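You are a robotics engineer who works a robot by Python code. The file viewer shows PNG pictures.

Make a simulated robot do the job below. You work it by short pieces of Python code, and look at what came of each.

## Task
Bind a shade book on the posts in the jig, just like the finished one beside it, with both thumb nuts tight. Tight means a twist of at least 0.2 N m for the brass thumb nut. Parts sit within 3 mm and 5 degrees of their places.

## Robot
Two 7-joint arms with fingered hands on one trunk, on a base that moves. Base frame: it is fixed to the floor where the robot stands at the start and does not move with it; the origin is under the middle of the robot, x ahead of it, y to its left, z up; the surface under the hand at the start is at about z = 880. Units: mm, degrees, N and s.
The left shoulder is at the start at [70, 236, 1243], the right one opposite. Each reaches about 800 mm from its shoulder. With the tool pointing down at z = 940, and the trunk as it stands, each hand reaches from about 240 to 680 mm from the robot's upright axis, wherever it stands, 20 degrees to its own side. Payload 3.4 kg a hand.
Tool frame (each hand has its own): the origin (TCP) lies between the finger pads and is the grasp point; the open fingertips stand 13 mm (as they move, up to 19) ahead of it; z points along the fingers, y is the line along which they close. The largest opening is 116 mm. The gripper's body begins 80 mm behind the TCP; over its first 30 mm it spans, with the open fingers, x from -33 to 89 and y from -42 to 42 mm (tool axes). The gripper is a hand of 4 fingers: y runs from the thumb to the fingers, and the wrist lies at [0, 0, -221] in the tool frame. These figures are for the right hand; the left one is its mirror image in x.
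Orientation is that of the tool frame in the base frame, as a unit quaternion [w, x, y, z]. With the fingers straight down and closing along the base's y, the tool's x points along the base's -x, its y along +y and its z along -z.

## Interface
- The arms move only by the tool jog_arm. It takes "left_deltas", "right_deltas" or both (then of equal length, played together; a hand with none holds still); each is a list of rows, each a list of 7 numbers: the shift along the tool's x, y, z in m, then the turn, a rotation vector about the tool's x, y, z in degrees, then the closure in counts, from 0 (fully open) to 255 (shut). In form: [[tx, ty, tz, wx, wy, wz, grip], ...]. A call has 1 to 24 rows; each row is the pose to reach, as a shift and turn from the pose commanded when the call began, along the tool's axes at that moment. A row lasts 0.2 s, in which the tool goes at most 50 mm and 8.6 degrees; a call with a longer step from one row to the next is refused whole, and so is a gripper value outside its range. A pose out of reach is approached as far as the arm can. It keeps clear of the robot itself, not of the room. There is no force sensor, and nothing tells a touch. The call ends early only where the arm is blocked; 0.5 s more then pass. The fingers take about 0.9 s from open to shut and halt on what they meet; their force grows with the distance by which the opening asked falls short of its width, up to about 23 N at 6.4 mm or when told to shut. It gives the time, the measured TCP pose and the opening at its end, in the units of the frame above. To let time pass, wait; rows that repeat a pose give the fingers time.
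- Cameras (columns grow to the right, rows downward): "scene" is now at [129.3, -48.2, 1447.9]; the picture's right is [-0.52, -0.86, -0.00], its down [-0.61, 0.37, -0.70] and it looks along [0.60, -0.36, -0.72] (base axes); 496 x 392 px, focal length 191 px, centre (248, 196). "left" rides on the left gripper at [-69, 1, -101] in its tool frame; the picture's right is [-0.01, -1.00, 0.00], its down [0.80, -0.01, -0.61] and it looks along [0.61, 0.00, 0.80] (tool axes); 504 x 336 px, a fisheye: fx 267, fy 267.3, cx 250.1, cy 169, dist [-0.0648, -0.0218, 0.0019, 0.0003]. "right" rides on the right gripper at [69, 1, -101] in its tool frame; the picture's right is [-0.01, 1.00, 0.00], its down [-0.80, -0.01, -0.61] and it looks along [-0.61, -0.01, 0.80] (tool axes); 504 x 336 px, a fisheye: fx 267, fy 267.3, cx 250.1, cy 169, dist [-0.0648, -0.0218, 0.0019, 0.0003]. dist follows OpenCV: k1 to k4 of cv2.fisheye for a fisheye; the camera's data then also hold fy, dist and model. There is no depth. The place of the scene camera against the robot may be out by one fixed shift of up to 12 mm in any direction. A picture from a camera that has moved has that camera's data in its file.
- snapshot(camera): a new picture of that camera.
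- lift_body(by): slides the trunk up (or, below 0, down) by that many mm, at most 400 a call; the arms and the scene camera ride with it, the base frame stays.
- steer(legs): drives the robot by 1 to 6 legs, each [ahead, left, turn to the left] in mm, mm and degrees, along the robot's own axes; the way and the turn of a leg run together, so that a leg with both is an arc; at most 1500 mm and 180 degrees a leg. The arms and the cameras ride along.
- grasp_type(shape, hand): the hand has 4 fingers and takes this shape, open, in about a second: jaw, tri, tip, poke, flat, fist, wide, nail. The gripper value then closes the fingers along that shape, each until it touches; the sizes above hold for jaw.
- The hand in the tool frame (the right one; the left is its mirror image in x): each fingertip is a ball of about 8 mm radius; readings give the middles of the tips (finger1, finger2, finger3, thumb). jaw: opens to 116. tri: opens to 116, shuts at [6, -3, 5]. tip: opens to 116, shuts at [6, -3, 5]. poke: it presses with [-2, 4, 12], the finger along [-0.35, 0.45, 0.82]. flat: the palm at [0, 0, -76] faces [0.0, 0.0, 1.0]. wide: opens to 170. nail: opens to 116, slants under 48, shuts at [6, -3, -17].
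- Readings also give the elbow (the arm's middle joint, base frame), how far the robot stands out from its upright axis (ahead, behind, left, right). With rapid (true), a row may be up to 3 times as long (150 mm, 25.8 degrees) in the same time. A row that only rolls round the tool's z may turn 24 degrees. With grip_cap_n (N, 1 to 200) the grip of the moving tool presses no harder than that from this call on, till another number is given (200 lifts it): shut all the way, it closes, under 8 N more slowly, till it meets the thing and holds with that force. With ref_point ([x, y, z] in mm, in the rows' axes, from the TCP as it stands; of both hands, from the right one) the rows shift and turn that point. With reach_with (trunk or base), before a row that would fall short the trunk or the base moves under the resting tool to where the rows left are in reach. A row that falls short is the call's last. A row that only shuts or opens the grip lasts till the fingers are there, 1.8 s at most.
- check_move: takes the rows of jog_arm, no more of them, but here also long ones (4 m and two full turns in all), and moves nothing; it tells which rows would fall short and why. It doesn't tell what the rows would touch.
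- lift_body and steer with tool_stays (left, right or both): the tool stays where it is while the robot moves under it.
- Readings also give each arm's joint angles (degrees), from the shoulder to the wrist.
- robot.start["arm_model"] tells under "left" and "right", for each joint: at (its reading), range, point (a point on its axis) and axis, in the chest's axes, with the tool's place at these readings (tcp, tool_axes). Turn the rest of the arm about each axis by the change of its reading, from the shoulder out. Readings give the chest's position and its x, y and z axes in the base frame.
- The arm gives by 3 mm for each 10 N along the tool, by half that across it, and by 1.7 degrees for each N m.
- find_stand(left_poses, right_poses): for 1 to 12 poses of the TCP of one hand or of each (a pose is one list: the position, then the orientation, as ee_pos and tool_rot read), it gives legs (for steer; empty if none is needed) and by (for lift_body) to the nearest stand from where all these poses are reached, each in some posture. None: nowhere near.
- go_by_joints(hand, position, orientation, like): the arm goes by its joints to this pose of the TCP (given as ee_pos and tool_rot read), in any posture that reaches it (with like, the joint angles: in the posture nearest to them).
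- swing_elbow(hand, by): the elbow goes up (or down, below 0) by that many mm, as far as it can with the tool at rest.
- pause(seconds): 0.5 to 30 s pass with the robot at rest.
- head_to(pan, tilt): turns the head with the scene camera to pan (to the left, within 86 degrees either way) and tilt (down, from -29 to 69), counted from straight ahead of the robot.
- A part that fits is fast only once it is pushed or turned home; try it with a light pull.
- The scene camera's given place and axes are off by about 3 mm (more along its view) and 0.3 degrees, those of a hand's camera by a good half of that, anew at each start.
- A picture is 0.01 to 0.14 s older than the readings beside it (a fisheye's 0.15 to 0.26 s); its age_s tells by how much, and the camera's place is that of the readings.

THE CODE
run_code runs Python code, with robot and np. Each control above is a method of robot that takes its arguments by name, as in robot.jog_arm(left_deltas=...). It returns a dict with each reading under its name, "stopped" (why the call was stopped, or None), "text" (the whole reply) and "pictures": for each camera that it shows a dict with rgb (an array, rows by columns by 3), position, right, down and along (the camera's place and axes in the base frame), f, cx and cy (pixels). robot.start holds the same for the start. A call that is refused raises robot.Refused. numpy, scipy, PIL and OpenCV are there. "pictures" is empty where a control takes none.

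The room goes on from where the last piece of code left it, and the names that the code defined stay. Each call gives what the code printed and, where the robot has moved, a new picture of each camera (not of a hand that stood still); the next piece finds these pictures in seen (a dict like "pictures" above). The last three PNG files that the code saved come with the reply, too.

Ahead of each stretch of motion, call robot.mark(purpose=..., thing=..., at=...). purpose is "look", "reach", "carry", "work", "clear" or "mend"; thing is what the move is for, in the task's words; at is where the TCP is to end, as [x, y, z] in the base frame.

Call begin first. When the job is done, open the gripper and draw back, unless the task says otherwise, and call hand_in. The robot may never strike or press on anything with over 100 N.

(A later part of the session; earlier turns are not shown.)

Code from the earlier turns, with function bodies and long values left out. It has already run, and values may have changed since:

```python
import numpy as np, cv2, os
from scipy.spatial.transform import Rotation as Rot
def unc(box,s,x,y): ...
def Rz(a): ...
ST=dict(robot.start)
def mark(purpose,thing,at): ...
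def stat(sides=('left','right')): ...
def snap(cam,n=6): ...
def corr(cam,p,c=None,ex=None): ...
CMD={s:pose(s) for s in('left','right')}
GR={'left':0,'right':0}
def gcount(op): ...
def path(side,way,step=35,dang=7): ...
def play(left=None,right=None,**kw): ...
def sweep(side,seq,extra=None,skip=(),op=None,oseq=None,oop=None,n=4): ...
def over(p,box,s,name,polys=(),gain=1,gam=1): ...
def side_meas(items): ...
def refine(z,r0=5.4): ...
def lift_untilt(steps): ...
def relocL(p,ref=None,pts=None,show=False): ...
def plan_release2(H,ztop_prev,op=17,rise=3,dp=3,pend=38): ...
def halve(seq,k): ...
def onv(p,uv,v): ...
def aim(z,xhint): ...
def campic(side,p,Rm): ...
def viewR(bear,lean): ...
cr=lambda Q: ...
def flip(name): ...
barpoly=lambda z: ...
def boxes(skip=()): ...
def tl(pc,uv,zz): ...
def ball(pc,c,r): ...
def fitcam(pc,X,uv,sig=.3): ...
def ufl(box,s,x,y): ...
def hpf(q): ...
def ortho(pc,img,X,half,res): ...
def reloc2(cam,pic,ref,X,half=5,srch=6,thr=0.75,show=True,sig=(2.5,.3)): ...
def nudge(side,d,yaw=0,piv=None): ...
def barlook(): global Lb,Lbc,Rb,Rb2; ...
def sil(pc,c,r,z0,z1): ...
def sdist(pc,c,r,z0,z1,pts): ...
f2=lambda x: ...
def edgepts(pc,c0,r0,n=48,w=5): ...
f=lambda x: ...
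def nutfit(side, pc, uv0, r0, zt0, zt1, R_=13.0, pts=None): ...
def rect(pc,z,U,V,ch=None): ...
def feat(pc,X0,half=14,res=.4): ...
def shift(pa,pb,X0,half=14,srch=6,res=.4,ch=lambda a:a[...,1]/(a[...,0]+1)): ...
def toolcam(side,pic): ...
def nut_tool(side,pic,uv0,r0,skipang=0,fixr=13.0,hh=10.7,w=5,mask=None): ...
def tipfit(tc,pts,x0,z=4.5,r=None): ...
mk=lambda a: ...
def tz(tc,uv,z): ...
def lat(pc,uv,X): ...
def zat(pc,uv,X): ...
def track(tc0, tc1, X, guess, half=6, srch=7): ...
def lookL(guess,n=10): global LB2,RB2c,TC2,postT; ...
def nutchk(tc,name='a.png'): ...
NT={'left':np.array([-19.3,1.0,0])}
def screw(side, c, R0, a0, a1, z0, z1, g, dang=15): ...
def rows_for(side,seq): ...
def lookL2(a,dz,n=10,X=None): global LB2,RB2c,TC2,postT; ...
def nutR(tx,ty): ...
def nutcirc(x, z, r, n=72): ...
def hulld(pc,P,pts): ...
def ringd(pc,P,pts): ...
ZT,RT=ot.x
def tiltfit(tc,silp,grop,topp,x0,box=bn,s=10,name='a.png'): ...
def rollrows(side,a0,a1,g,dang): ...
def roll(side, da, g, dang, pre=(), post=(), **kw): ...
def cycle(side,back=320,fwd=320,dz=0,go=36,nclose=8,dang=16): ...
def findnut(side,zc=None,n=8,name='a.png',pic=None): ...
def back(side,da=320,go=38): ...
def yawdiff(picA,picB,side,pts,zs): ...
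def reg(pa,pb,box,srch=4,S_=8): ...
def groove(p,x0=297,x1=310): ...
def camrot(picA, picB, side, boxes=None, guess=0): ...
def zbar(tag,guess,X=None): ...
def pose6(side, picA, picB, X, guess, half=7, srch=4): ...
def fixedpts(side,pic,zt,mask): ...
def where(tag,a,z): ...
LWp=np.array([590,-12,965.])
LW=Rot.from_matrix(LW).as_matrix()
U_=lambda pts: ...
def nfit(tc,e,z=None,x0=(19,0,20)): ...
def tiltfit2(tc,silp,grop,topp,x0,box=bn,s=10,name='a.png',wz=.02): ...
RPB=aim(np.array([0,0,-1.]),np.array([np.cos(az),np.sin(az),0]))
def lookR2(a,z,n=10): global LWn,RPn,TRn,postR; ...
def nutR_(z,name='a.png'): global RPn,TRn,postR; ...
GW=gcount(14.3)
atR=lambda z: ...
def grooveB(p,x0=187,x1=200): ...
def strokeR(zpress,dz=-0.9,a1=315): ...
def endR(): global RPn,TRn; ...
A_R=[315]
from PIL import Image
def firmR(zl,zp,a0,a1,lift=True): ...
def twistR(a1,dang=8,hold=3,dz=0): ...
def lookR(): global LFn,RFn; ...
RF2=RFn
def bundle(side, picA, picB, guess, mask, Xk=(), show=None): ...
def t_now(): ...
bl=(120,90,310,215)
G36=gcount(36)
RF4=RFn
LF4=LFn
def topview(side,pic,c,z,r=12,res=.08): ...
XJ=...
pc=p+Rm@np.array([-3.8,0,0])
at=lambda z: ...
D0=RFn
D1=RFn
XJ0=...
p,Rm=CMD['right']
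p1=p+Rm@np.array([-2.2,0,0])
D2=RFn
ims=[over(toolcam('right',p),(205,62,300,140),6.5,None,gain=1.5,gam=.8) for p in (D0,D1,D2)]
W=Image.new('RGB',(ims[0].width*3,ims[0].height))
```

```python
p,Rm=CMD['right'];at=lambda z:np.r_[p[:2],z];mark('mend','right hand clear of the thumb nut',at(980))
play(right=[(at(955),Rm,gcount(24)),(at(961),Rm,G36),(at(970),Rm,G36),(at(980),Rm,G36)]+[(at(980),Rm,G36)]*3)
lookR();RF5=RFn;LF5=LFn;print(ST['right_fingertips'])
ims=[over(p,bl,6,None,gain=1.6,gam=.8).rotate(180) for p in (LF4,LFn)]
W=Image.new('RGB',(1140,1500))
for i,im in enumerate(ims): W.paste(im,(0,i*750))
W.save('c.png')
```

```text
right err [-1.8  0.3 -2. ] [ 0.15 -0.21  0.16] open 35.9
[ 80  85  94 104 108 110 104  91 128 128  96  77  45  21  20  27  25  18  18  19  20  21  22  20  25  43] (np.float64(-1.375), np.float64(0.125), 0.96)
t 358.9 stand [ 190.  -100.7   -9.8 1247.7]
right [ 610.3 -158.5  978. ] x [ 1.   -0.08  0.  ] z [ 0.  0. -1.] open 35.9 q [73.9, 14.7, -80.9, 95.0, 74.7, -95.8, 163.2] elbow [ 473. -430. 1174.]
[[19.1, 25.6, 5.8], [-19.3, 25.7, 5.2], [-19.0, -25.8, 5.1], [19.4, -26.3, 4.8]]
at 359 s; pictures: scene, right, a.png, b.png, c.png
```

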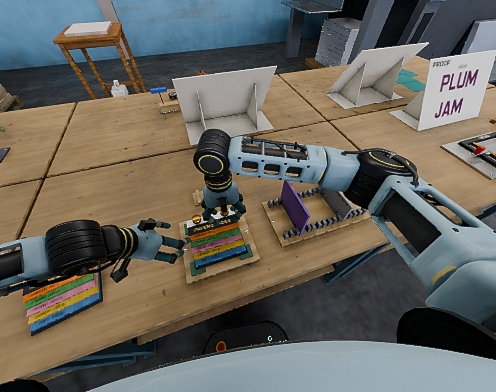

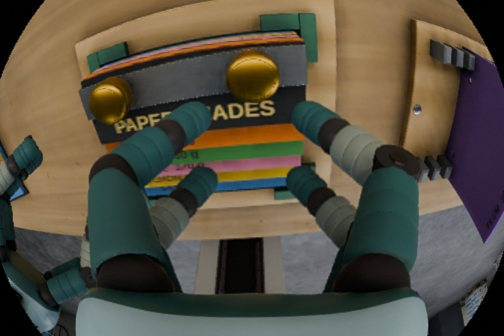

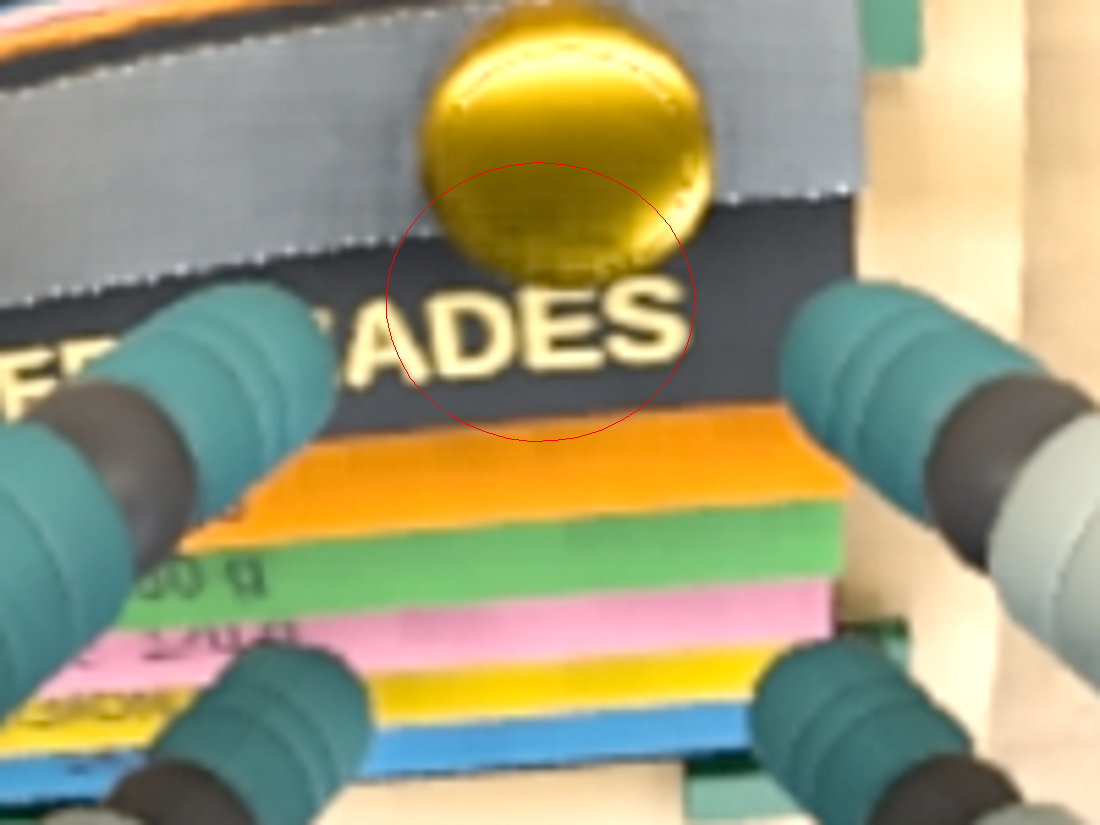

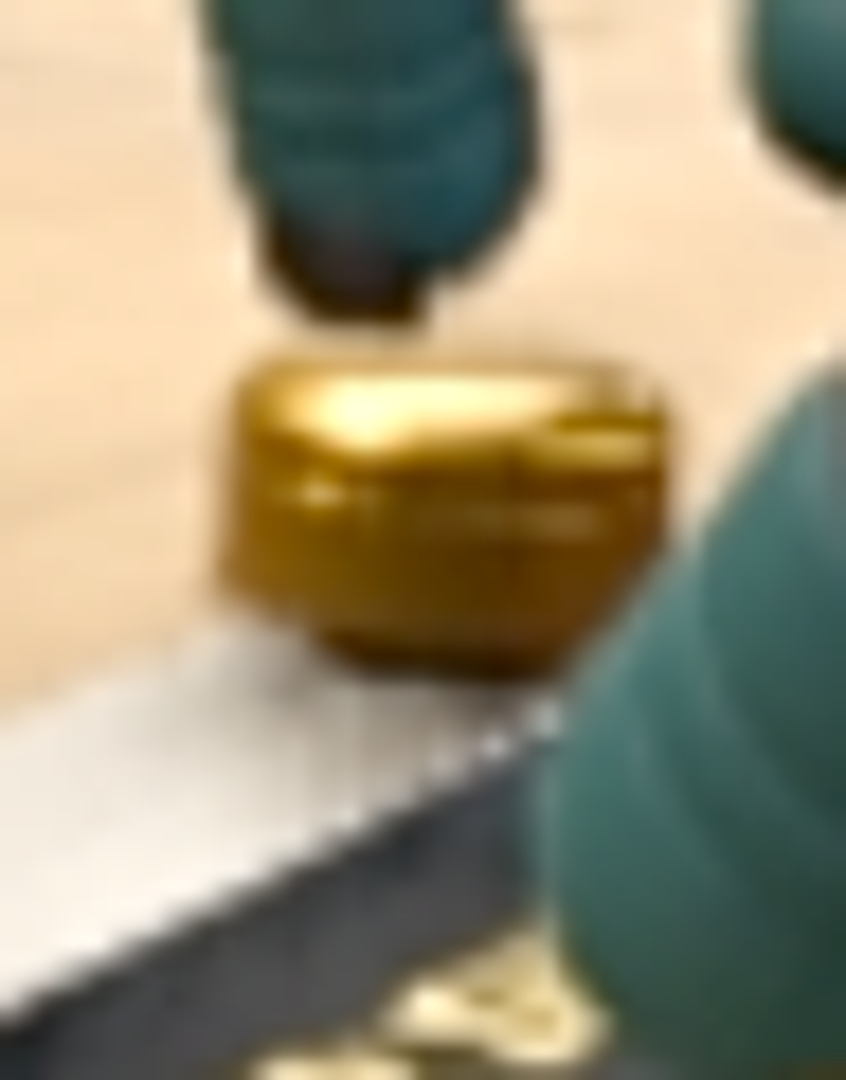

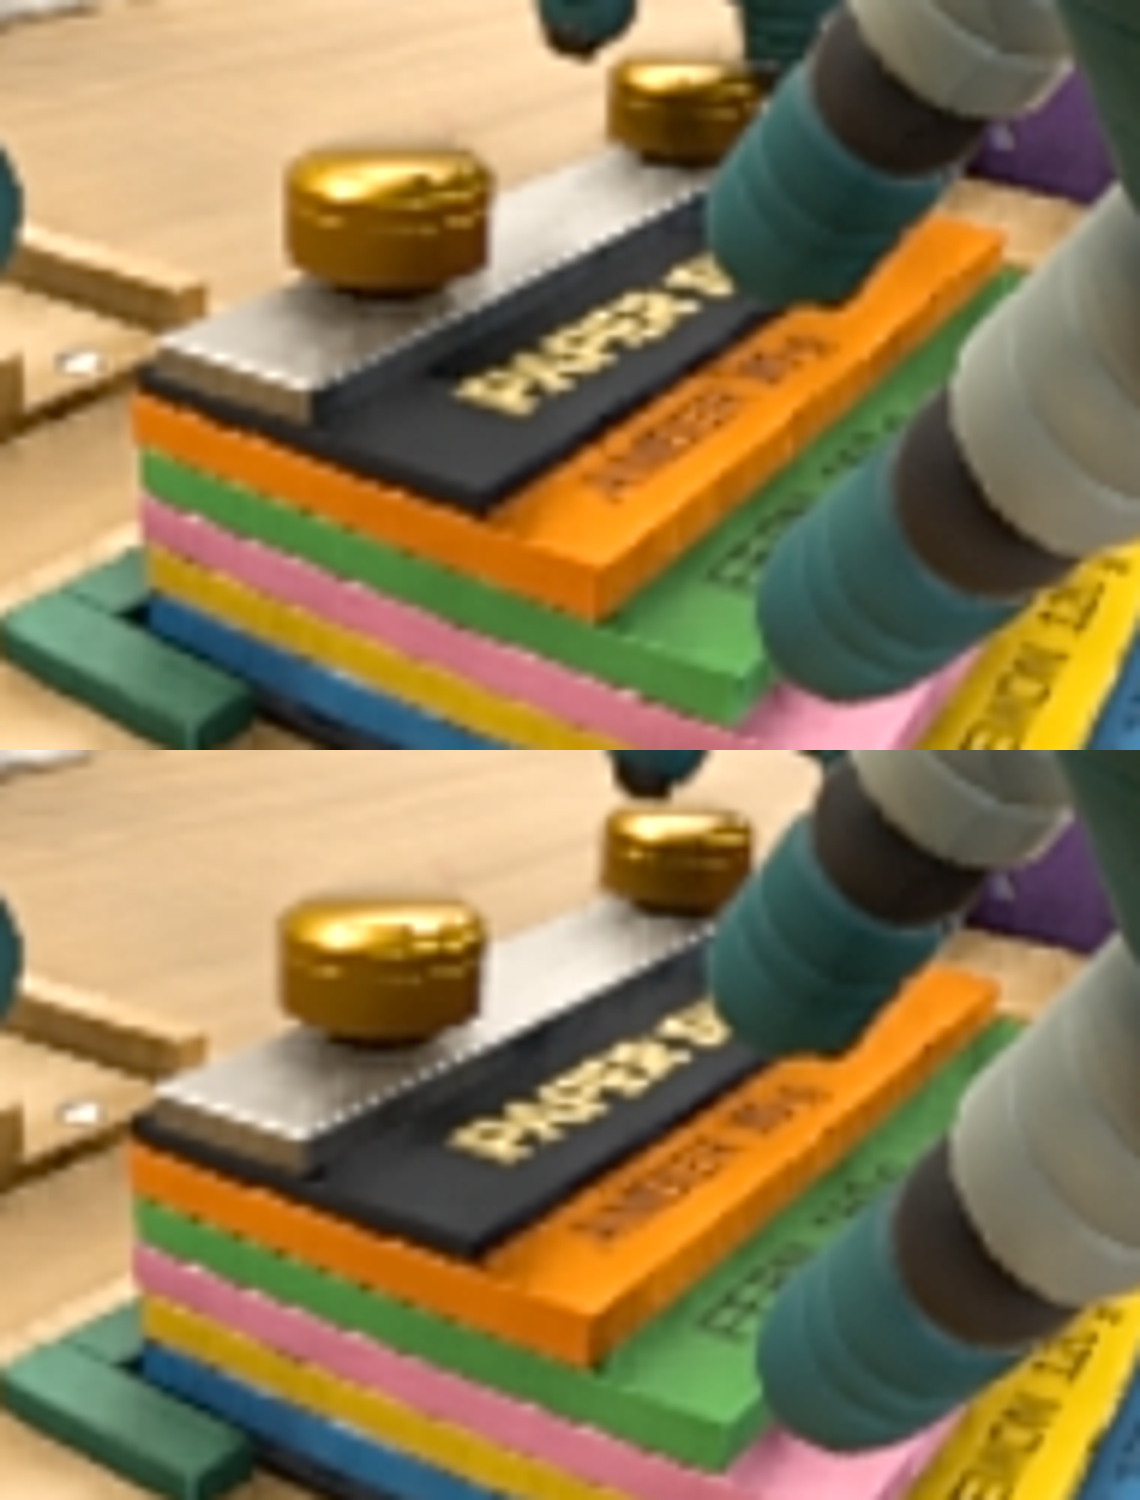

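```python
def nutxy(side,pic,c0,z,r=25.,lo=215,hi=325,name='a.png',box=(170,30,330,160)):
    tc=toolcam(side,pic);e=edgepts(tc,np.array(c0,float),r,w=4);aa=np.linspace(0,360,48,endpoint=False);sx=1 if side=='right' else -1
    e=edgepts(tc,e.mean(0),r,w=3)
    X=nfit(tc,e[(aa<lo)|(aa>hi)],x0=(19*sx,0,z));X2=nfit(tc,e[(aa<lo)|(aa>hi)],z=z,x0=(19*sx,0,z))
    if name: over(tc,box,7,name,[(nutcirc(np.r_[X2,0,0],zz,rr),'red') for zz,rr in((-5.35,13),(5.35,13),(ZT,RT))],gain=1.7,gam=.7)
    return X2
X5=nutxy('right',RF5,(253,76),40.5-9.35)
X4=nutxy('right',RF4,(250,104),36.9-9.35,name='b.png')
# where the finger balls are in the same camera model
tc=toolcam('right',RF5)
over(tc,(150,80,360,200),5.5,'c.png',[(ball(tc,np.array(t),7.7),'red') for t in ([19,26,5],[19,-26,5],[-19,26,5],[-19,-26,5])],gain=1.6,gam=.75)
```

```text
[28.55  2.62 28.9 ] 0.37
[27.62  2.63 31.15] 0.37
[14.15  1.08 25.2 ] 0.31
[12.88  1.04 27.55] 0.39
at 359 s; pictures: a.png, b.png, c.png
```

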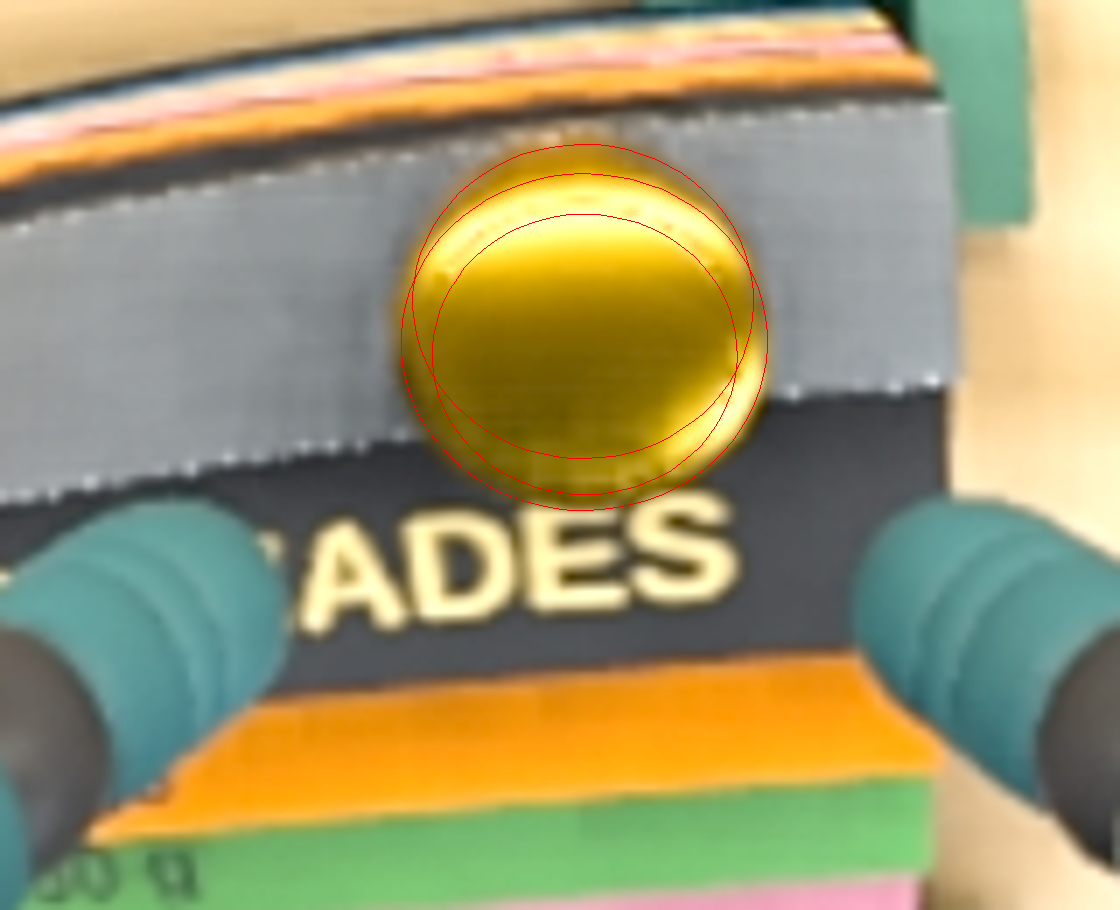

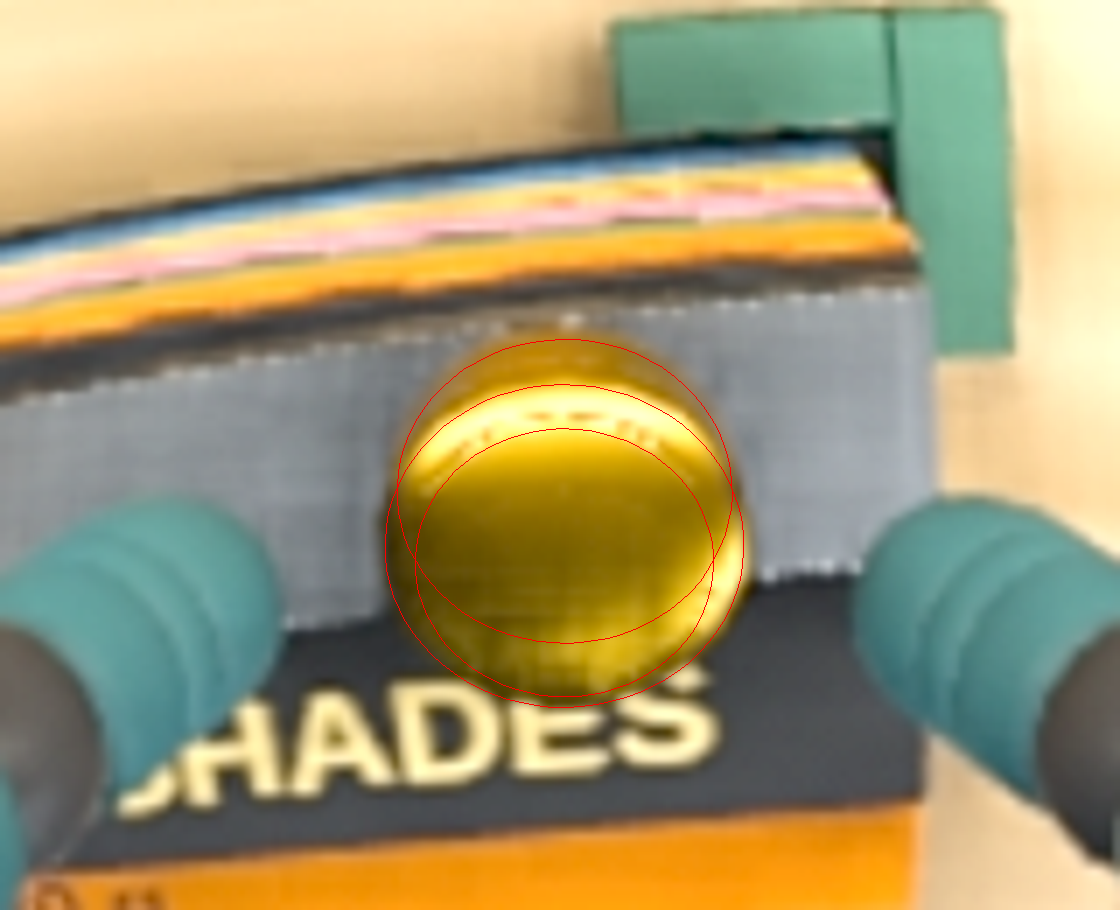

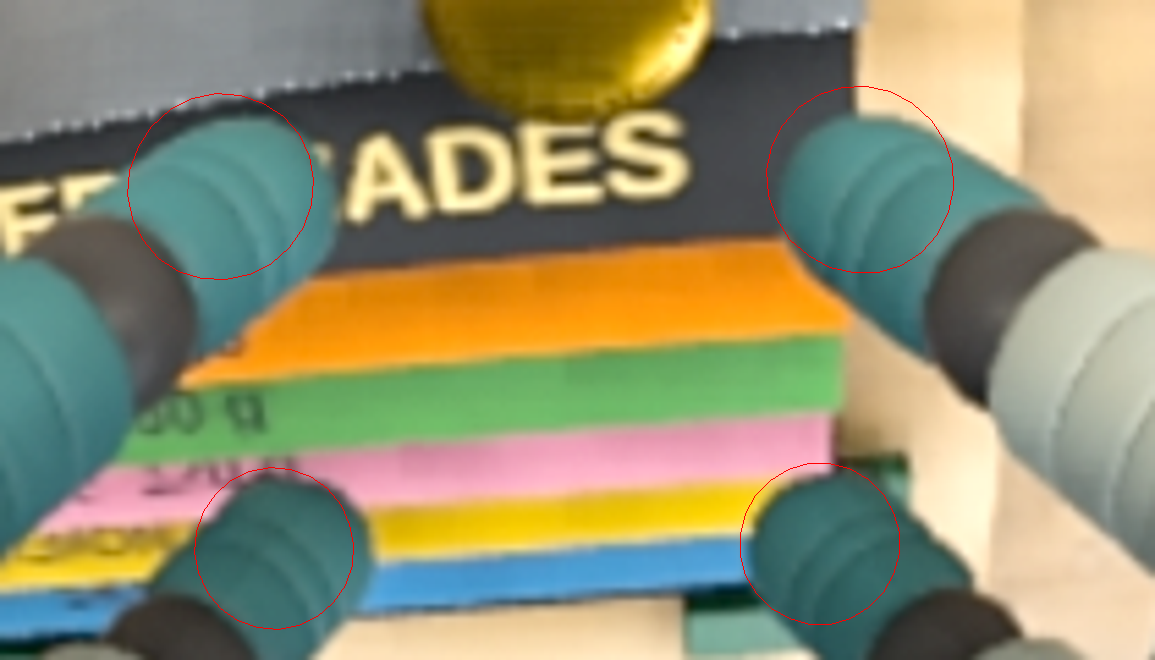

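```python
p,Rm=CMD['right'];pc=p+Rm@np.array([12.0,-9.8,0]);at=lambda z:np.r_[pc[:2],z];G24=gcount(24)
mark('mend','brass thumb nut on the right post (recheck with one finger)',at(952.5))
play(right=[((p+at(979))/2,Rm,gcount(30)),(at(978),Rm,G24),(at(975.5),Rm,G24),(at(975.5),Rm,G24),(at(975.5),Rm,G24)])
lookR();C0=RFn;print(ST['right_fingertips'])
XC0=nutxy('right',C0,(274,99),36-9.35,lo=215,hi=361,name=None)
tc=toolcam('right',C0)
def showc(pic,X,name='a.png'):
    over(toolcam('right',pic),(170,50,340,160),6.5,name,[(nutcirc(np.r_[X,0,0],zz,rr),'red') for zz,rr in((-5.35,13),(5.35,13),(ZT,RT))],gain=1.7,gam=.7)
showc(C0,np.array([15.8,12.4,36-9.35]))
```

```text
right err [-1.6 -2.  -1.1] [ 0.15 -0.21  0.16] open 24.3
[ 74 100 123 127 121 106  90  79 103  88  51  48  35  21  21  29  27  19  19  20  20  23  34  30  25  44] (np.float64(-1.5), np.float64(0.125), 0.96)
t 360.0 stand [ 190.  -100.7   -9.8 1247.7]
right [ 623.4 -152.1  974.4] x [ 1.   -0.08  0.  ] z [ 0.  0. -1.] open 24.3 q [73.9, 12.3, -81.1, 90.4, 74.2, -95.1, 161.2] elbow [ 477. -420. 1176.]
[[19.0, 19.5, 6.0], [-19.1, 20.5, 5.4], [-19.3, -19.2, 5.3], [19.3, -20.1, 3.5]]
Traceback (most recent call last):
  File "code201", line 5, in <module>
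    XC0=nutxy('right',C0,(274,99),36-9.35,lo=215,hi=361,name=None)
  File "code200", line 2, in nutxy
    tc=toolcam(side,pic);e=edgepts(tc,np.array(c0,float),r,w=4);aa=np.linspace(0,360,48,endpoint=False);sx=1 if side=='right' else -1
                           ~~~~~~~^^^^^^^^^^^^^^^^^^^^^^^^^^^^^
  File "code105", line 8, in edgepts
    i=np.where(v<th)[0][-1];out.append(P[i])
      ~~~~~~~~~~~~~~~~~^^^^
IndexError: index -1 is out of bounds for axis 0 with size 0
at 360 s; pictures: scene, right, a.png, b.png
```

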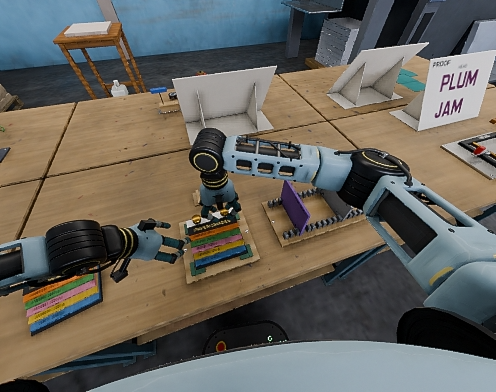

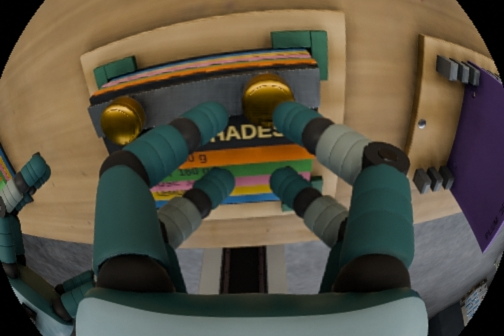

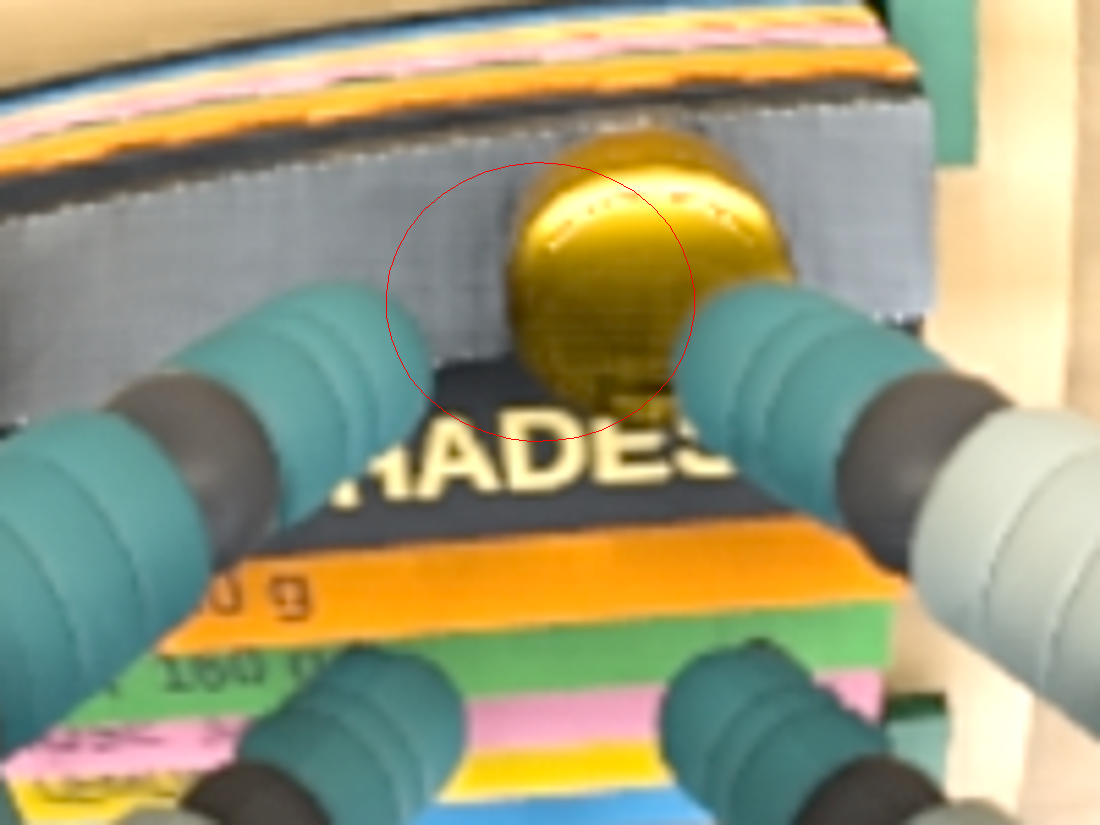

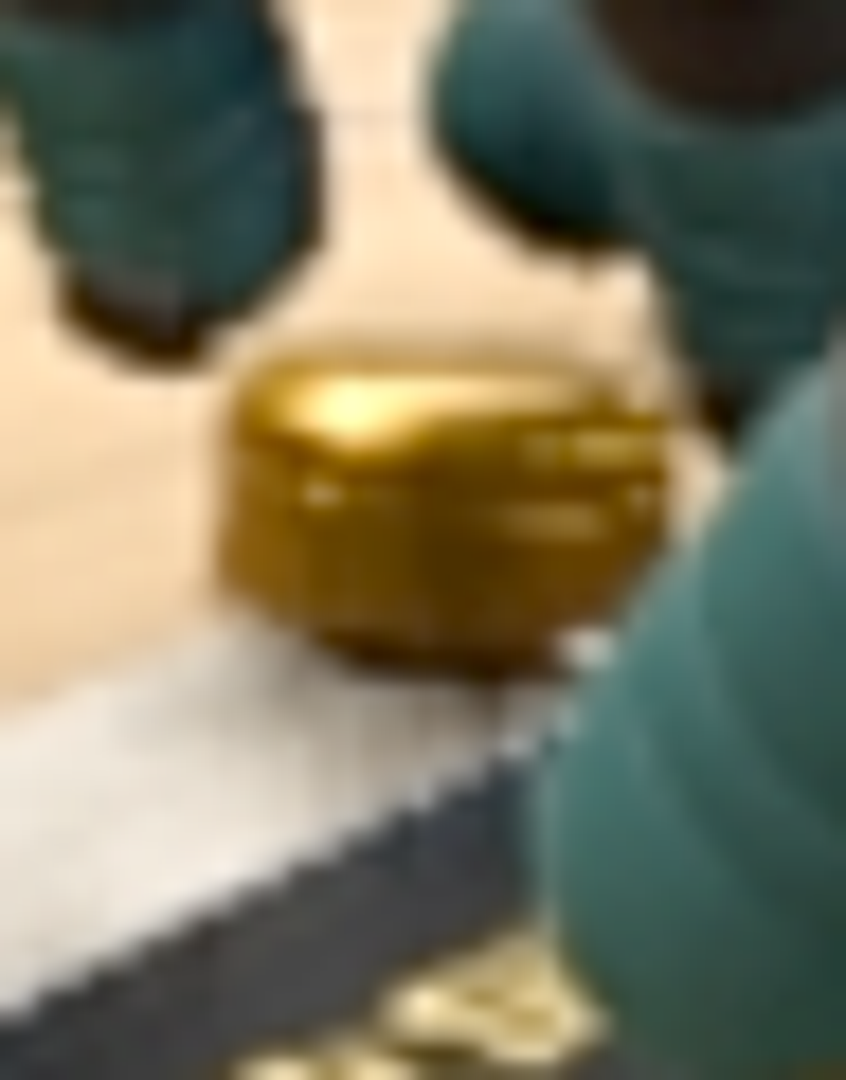

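```python
bq2=(150,50,350,200);U2=lambda pts:np.array([unc(bq2,5.5,*p) for p in pts])
tc=toolcam('right',C0)
def showc(pic,X,name='a.png',side='right'):
    over(toolcam(side,pic),(170,50,340,160),6.5,name,[(nutcirc(np.r_[X,0,0],zz,rr),'red') for zz,rr in((-5.35,13),(5.35,13),(ZT,RT))],gain=1.7,gam=.7)
e=U2([(505,280),(655,127),(556,160),(740,155),(785,240),(518,345),(550,392),(520,215),(600,135),(700,135)])
nfit(tc,e,x0=(16,10,26));XC0=nfit(tc,e,z=36.3-9.35,x0=(16,10,26));showc(C0,XC0)
XJ5=XJ+[1.09,-1.8,21.41]
pose6('right',RF4,C0,XJ5,[1.5,8,0,0,0,0],half=8,srch=5)
```

```text
[17.52 10.03 22.03] 0.16
[16.06 10.14 26.95] 0.33
  n 11 of 13 scene move [ 1.3   8.86 -0.29 -0.29 -0.23 -0.13] mad 0.08
at 360 s; pictures: a.png
```

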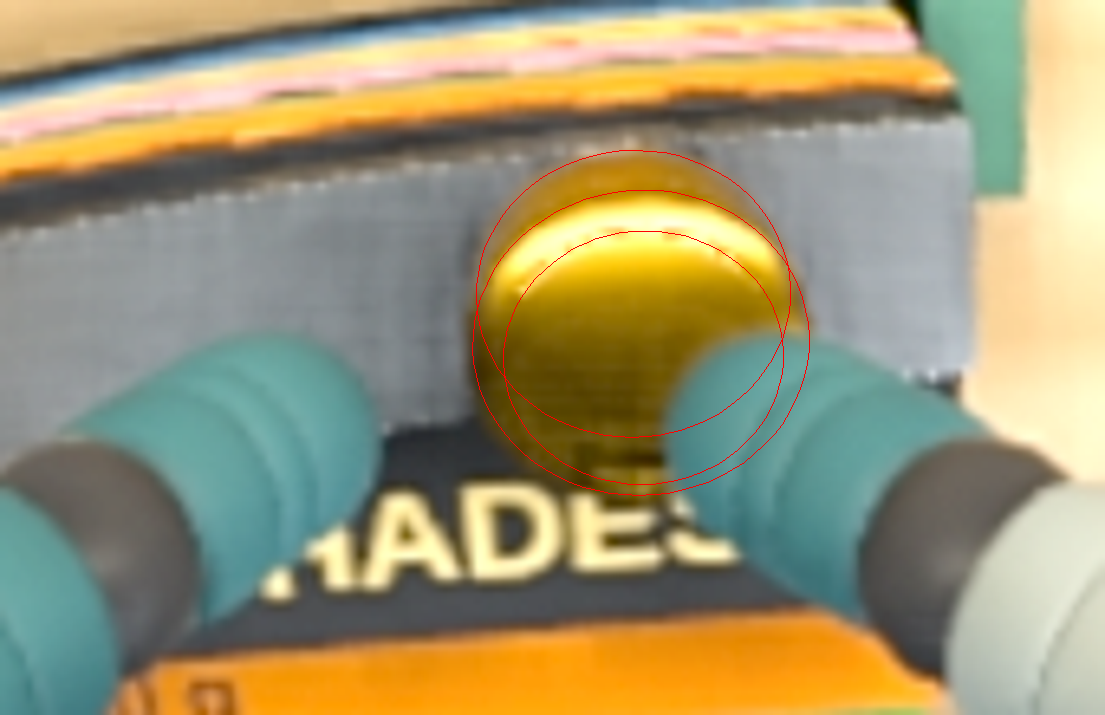

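```python
p,Rm=CMD['right'];at=lambda dy,z:np.r_[(p+Rm@np.array([0,dy,0]))[:2],z]
play(right=[(at(dy,z),Rm,G24) for dy,z in((-2.4,974.5),(-2.4,972),(-2.2,969),(-1.8,965),(-1.4,961),(-1.0,957),(-0.8,953.5),(-0.8,953.5),(-0.8,953.5),(-0.8,953.5))])
lookR();C1=RFn;LC1=LFn;print(ST['right_fingertips'])
XJ6=XJ5+[1.3,8.86,-.29]
x1=pose6('right',C0,C1,XJ6,[0,0,-5,0,-1,0],half=8,srch=6)
```

```text
right err [-2.1 -1.7 16.4] [-1.17 -1.56  0.02] open 23.8
[13 12 13 15 20 26 29 30 38 40 36 23 29 30 16 20 19 15 14 13 13 18 31 44 54 59] (np.float64(-4.0), np.float64(0.25), 0.84)
t 362.6 stand [ 190.  -100.7   -9.8 1247. ]
right [ 622.9 -151.   969.9] x [ 1.   -0.09  0.03] z [ 0.03 -0.02 -1.  ] open 23.8 q [73.6, 11.1, -82.1, 89.6, 72.1, -94.8, 161.8] elbow [ 475. -414. 1173.]
[[19.2, 16.3, 3.6], [-19.1, 20.5, 5.4], [-19.3, -19.2, 5.3], [19.3, -20.1, 3.5]]
  n 13 of 13 scene move [ 1.73  1.39 -5.93  1.16 -1.75 -0.25] mad 0.14
at 363 s; pictures: scene, right, a.png, b.png
```

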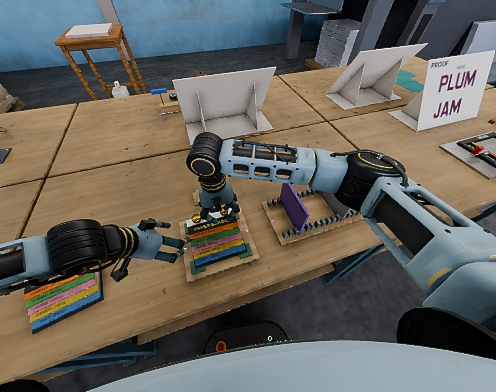

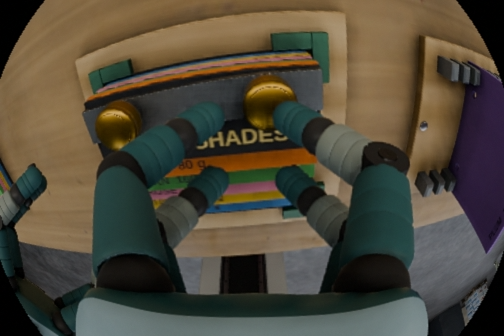

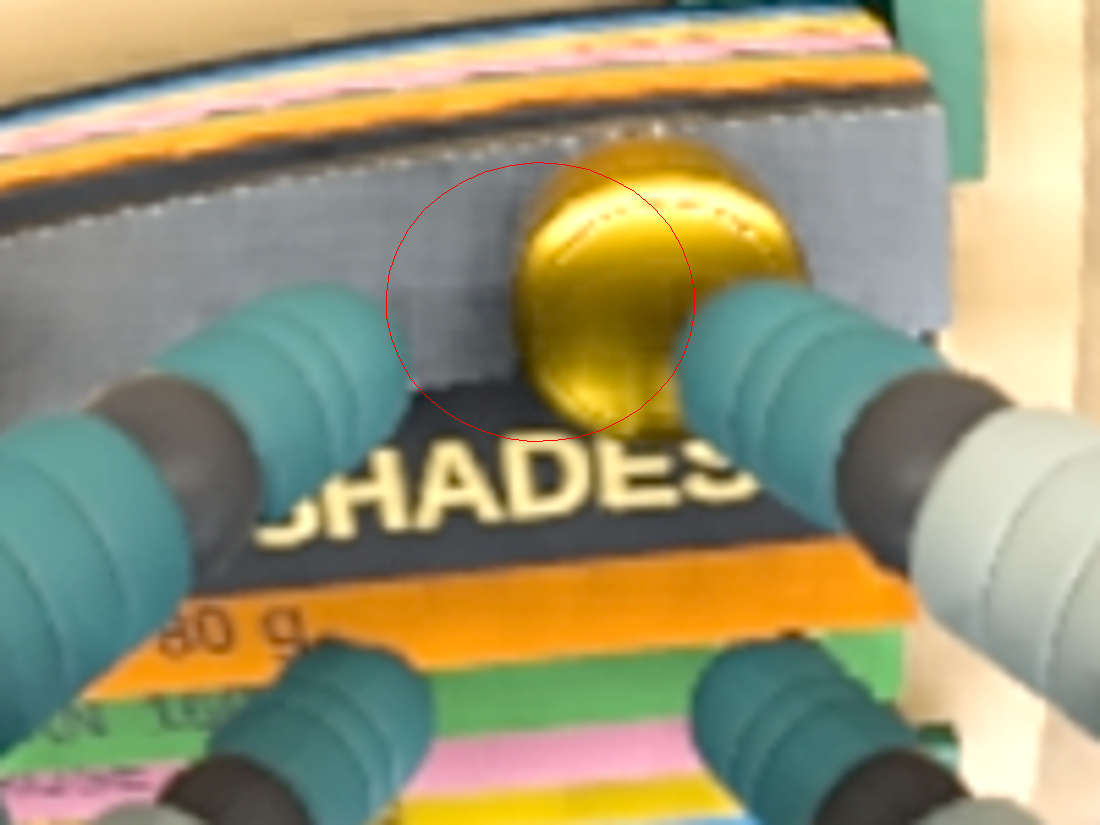

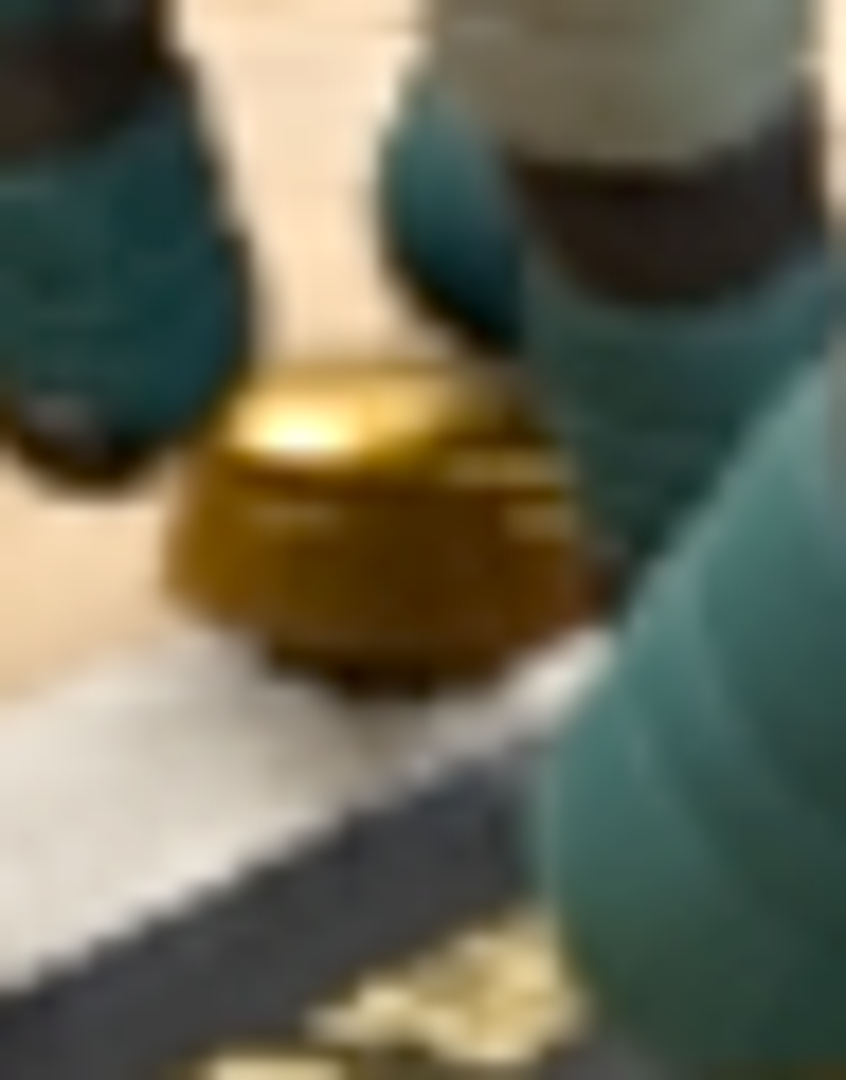

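```python
p,Rm=CMD['right'];p1=p+Rm@np.array([-6.8,0,0])
mark('work','brass thumb nut on the right post (tighten and measure)',p1)
play(right=[(p+(p1-p)*f,Rm,G24) for f in (.35,.65,.85,1,1,1,1)])
lookR();C2=RFn;print(ST['right_fingertips'])
mv=lambda x,P,c=np.array([19.,0,0]):Rot.from_rotvec(np.radians(x[3:])).apply(P-c)+c+x[:3]
XJ7=mv(x1,XJ6)
x2=pose6('right',C1,C2,XJ7,[1,0,0,0,-.6,0],half=8,srch=7)
ims=[over(toolcam('right',p),(230,62,325,140),9,None,gain=1.3,gam=.9) for p in (C1,C2)]
W=Image.new('RGB',(ims[0].width*2,ims[0].height))
for i,im in enumerate(ims): W.paste(im,(i*im.width,0))
W.save('c.png')
```

```text
right err [ 4.1 -0.9 13.7] [-1.08 -2.13  0.5 ] open 24.4
[33 33 35 38 43 45 43 43 81 95 83 44 24 17 16 19 18 15 15 15 16 17 19 19 24 41] (np.float64(-1.375), np.float64(0.125), 0.96)
t 364.1 stand [ 190.3 -100.7   -9.8 1247.3]
right [ 622.4 -149.6  967.2] x [ 1.   -0.08  0.04] z [ 0.04 -0.02 -1.  ] open 24.4 q [74.6, 11.8, -83.2, 91.5, 72.6, -94.1, 162.8] elbow [ 472. -416. 1174.]
[[19.2, 18.8, 4.0], [-19.1, 20.5, 5.4], [-19.3, -19.2, 5.3], [19.3, -20.1, 3.5]]
  n 13 of 13 scene move [ 0.73  1.35  0.51  0.05 -0.53  0.49] mad 0.07
at 364 s; pictures: scene, a.png, b.png, c.png
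```

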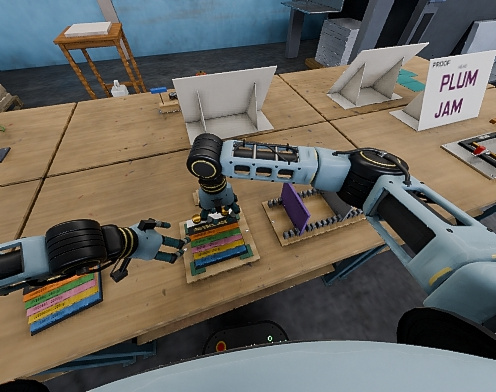

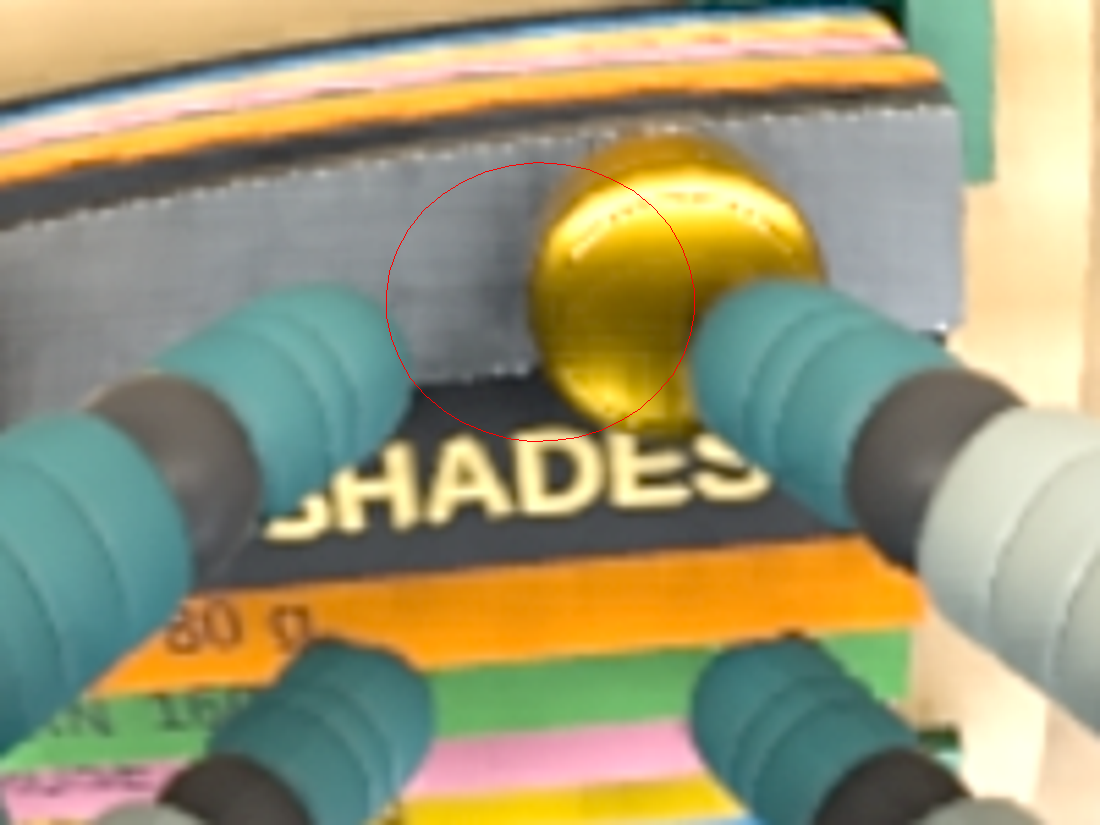

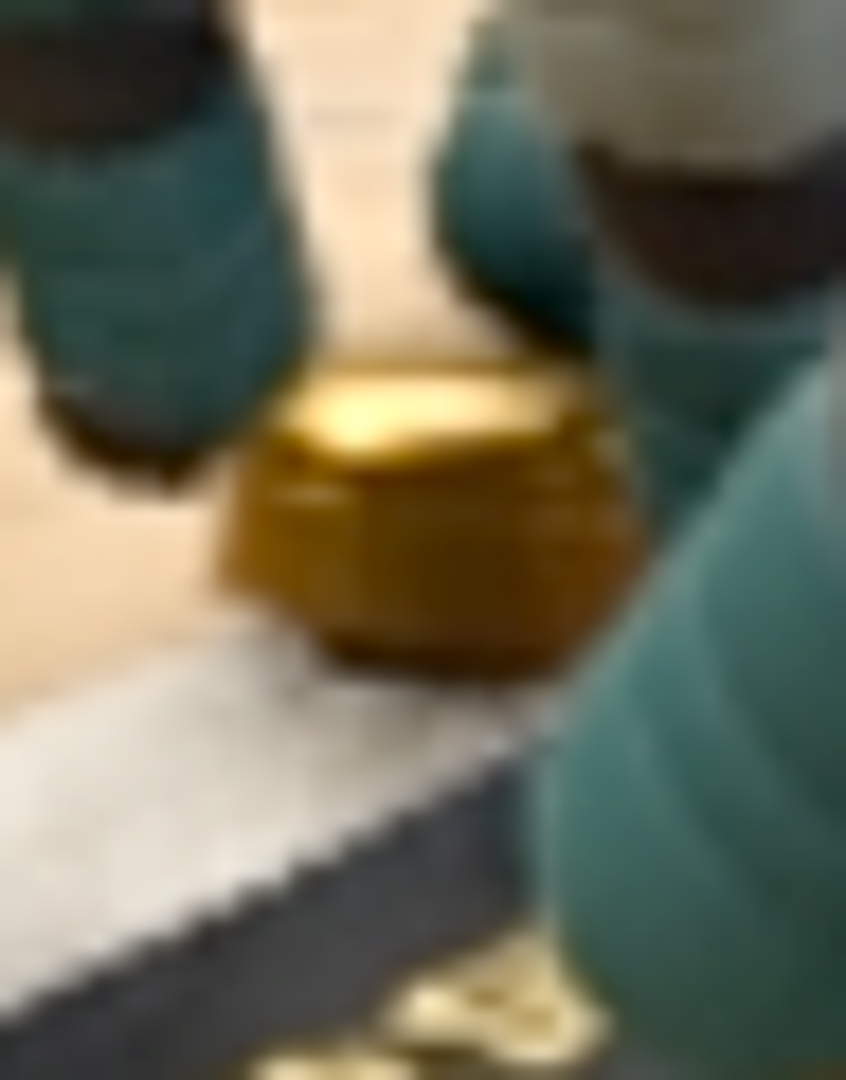

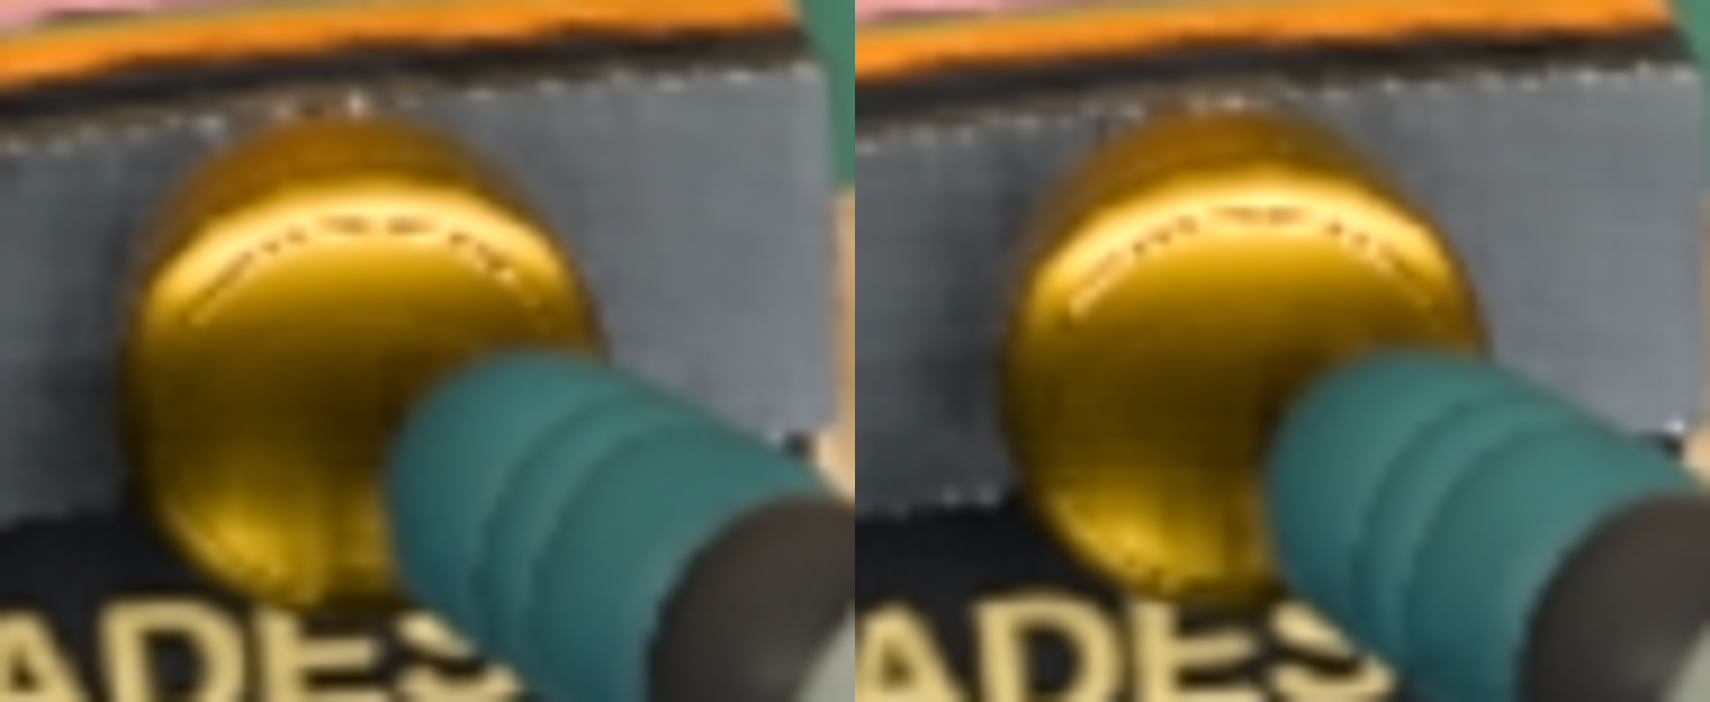

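```python
CA=np.array([641.3-0.9,-161.3+84.0,0])
p,Rm=CMD['right'];p0=p+Rm@np.array([6.0,0,0])
rel=[(p+(p0-p)*.5,Rm,G24),(np.r_[p0[:2],958],Rm,G24),(np.r_[p0[:2],966],Rm,G24),(np.r_[p0[:2],975],Rm,G24),(np.r_[p0[:2],982],Rm,G24)]
c0=np.r_[p0[:2],0]+Rm@NT['right'];n=16;trav=[]
for t in np.arange(1,n+1)/n:
    a=315+(-5-315)*t;Rk=Rz(-a)@RPB;s=min(1,t*1.15);s=s*s*(3-2*s);c=c0+(CA-c0)*s;q=np.r_[c[:2],0]-Rk@NT['right'];q[2]=982+4*np.sin(np.pi*t)-5*t**3;trav.append((q,Rk,G24+(GW-G24)*t))
seqA=rel+trav
sweep('right',seqA,n=5)
r=robot.check_move(right_deltas=rows_for('right',seqA));print(r['text'][:600])
st=screw('right',CA,RPB,-5,315,964,963,GW,16);sweep('right',st,n=5)
```

```text
clear: [('pR', (-1.3, 1)), ('st5', (7.5, 0)), ('nutA', (8.0, 20)), ('st4', (12.6, 0)), ('pL', (15.9, 20))]
every row is in reach
right fingertips at the last pose, as now bent (base frame): [[550.0, -313.0, 972.0], [533.0, -279.0, 971.0], [570.0, -263.0, 971.0], [585.0, -297.0, 972.0]]
clear: [('nutA', (-7.4, 0)), ('pL', (4.4, 12)), ('pR', (9.3, 0)), ('other', (10.5, 18)), ('st5', (11.0, 0))]
at 364 s; pictures: scene
```

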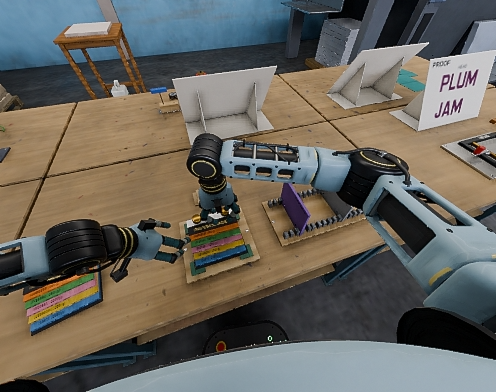

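```python
LWp2=LWp+[-5,17,1];seqL=path('left',[(LWp2,LW,GR['left'],4)])
sweep('right',st,oseq=[seqL[-1]],n=5)
mark('reach','brass thumb nut on the left post',seqA[-1][0])
play(right=rel)
play(left=seqL,right=trav+[trav[-1]]*3,rapid=True);A_R[0]=-5;stat()
H0=snap('right',10);LA0=corr('left',snap('left',14))
over(toolcam('right',H0),bq2,5.5,'a.png',gain=1.7,gam=.7)
over(LA0,(170,130,310,225),9,'b.png',gain=1.6,gam=.7);flip('b.png')
```

```text
clear: [('nutA', (-7.4, 0)), ('pL', (4.4, 12)), ('pR', (9.3, 0)), ('st5', (11.0, 0)), ('st4', (16.1, 0))]
right err [-1.7  1.6 -0.3] [ 0.13 -0.1   0.16] open 24.4
left err [ 3.6 -1.9 -3.4] [-0.11  0.12 -0.03] open 59.3
right err [ 15.5 -83.4   5.8] [ -0.18  -0.12 140.14] open 22.1
t 367.9 stand [ 190.  -100.7   -9.8 1248.2]
left [588.6   3.1 962.6] x [ 0.52 -0.66  0.55] z [ 0.33 -0.43 -0.84] open 59.3 q [75.9, 82.4, -100.9, 144.1, -128.0, 47.3, 120.1] elbow [ 407.  372. 1226.]
right [ 642.4 -147.2  982.8] x [-0.09  1.    0.  ] z [ 0.  0. -1.] open 22.1 q [80.4, 9.9, -86.0, 84.6, 80.1, -91.4, 59.2] elbow [ 481. -409. 1203.]
at 368 s; pictures: scene, right, left, a.png, b.png
```

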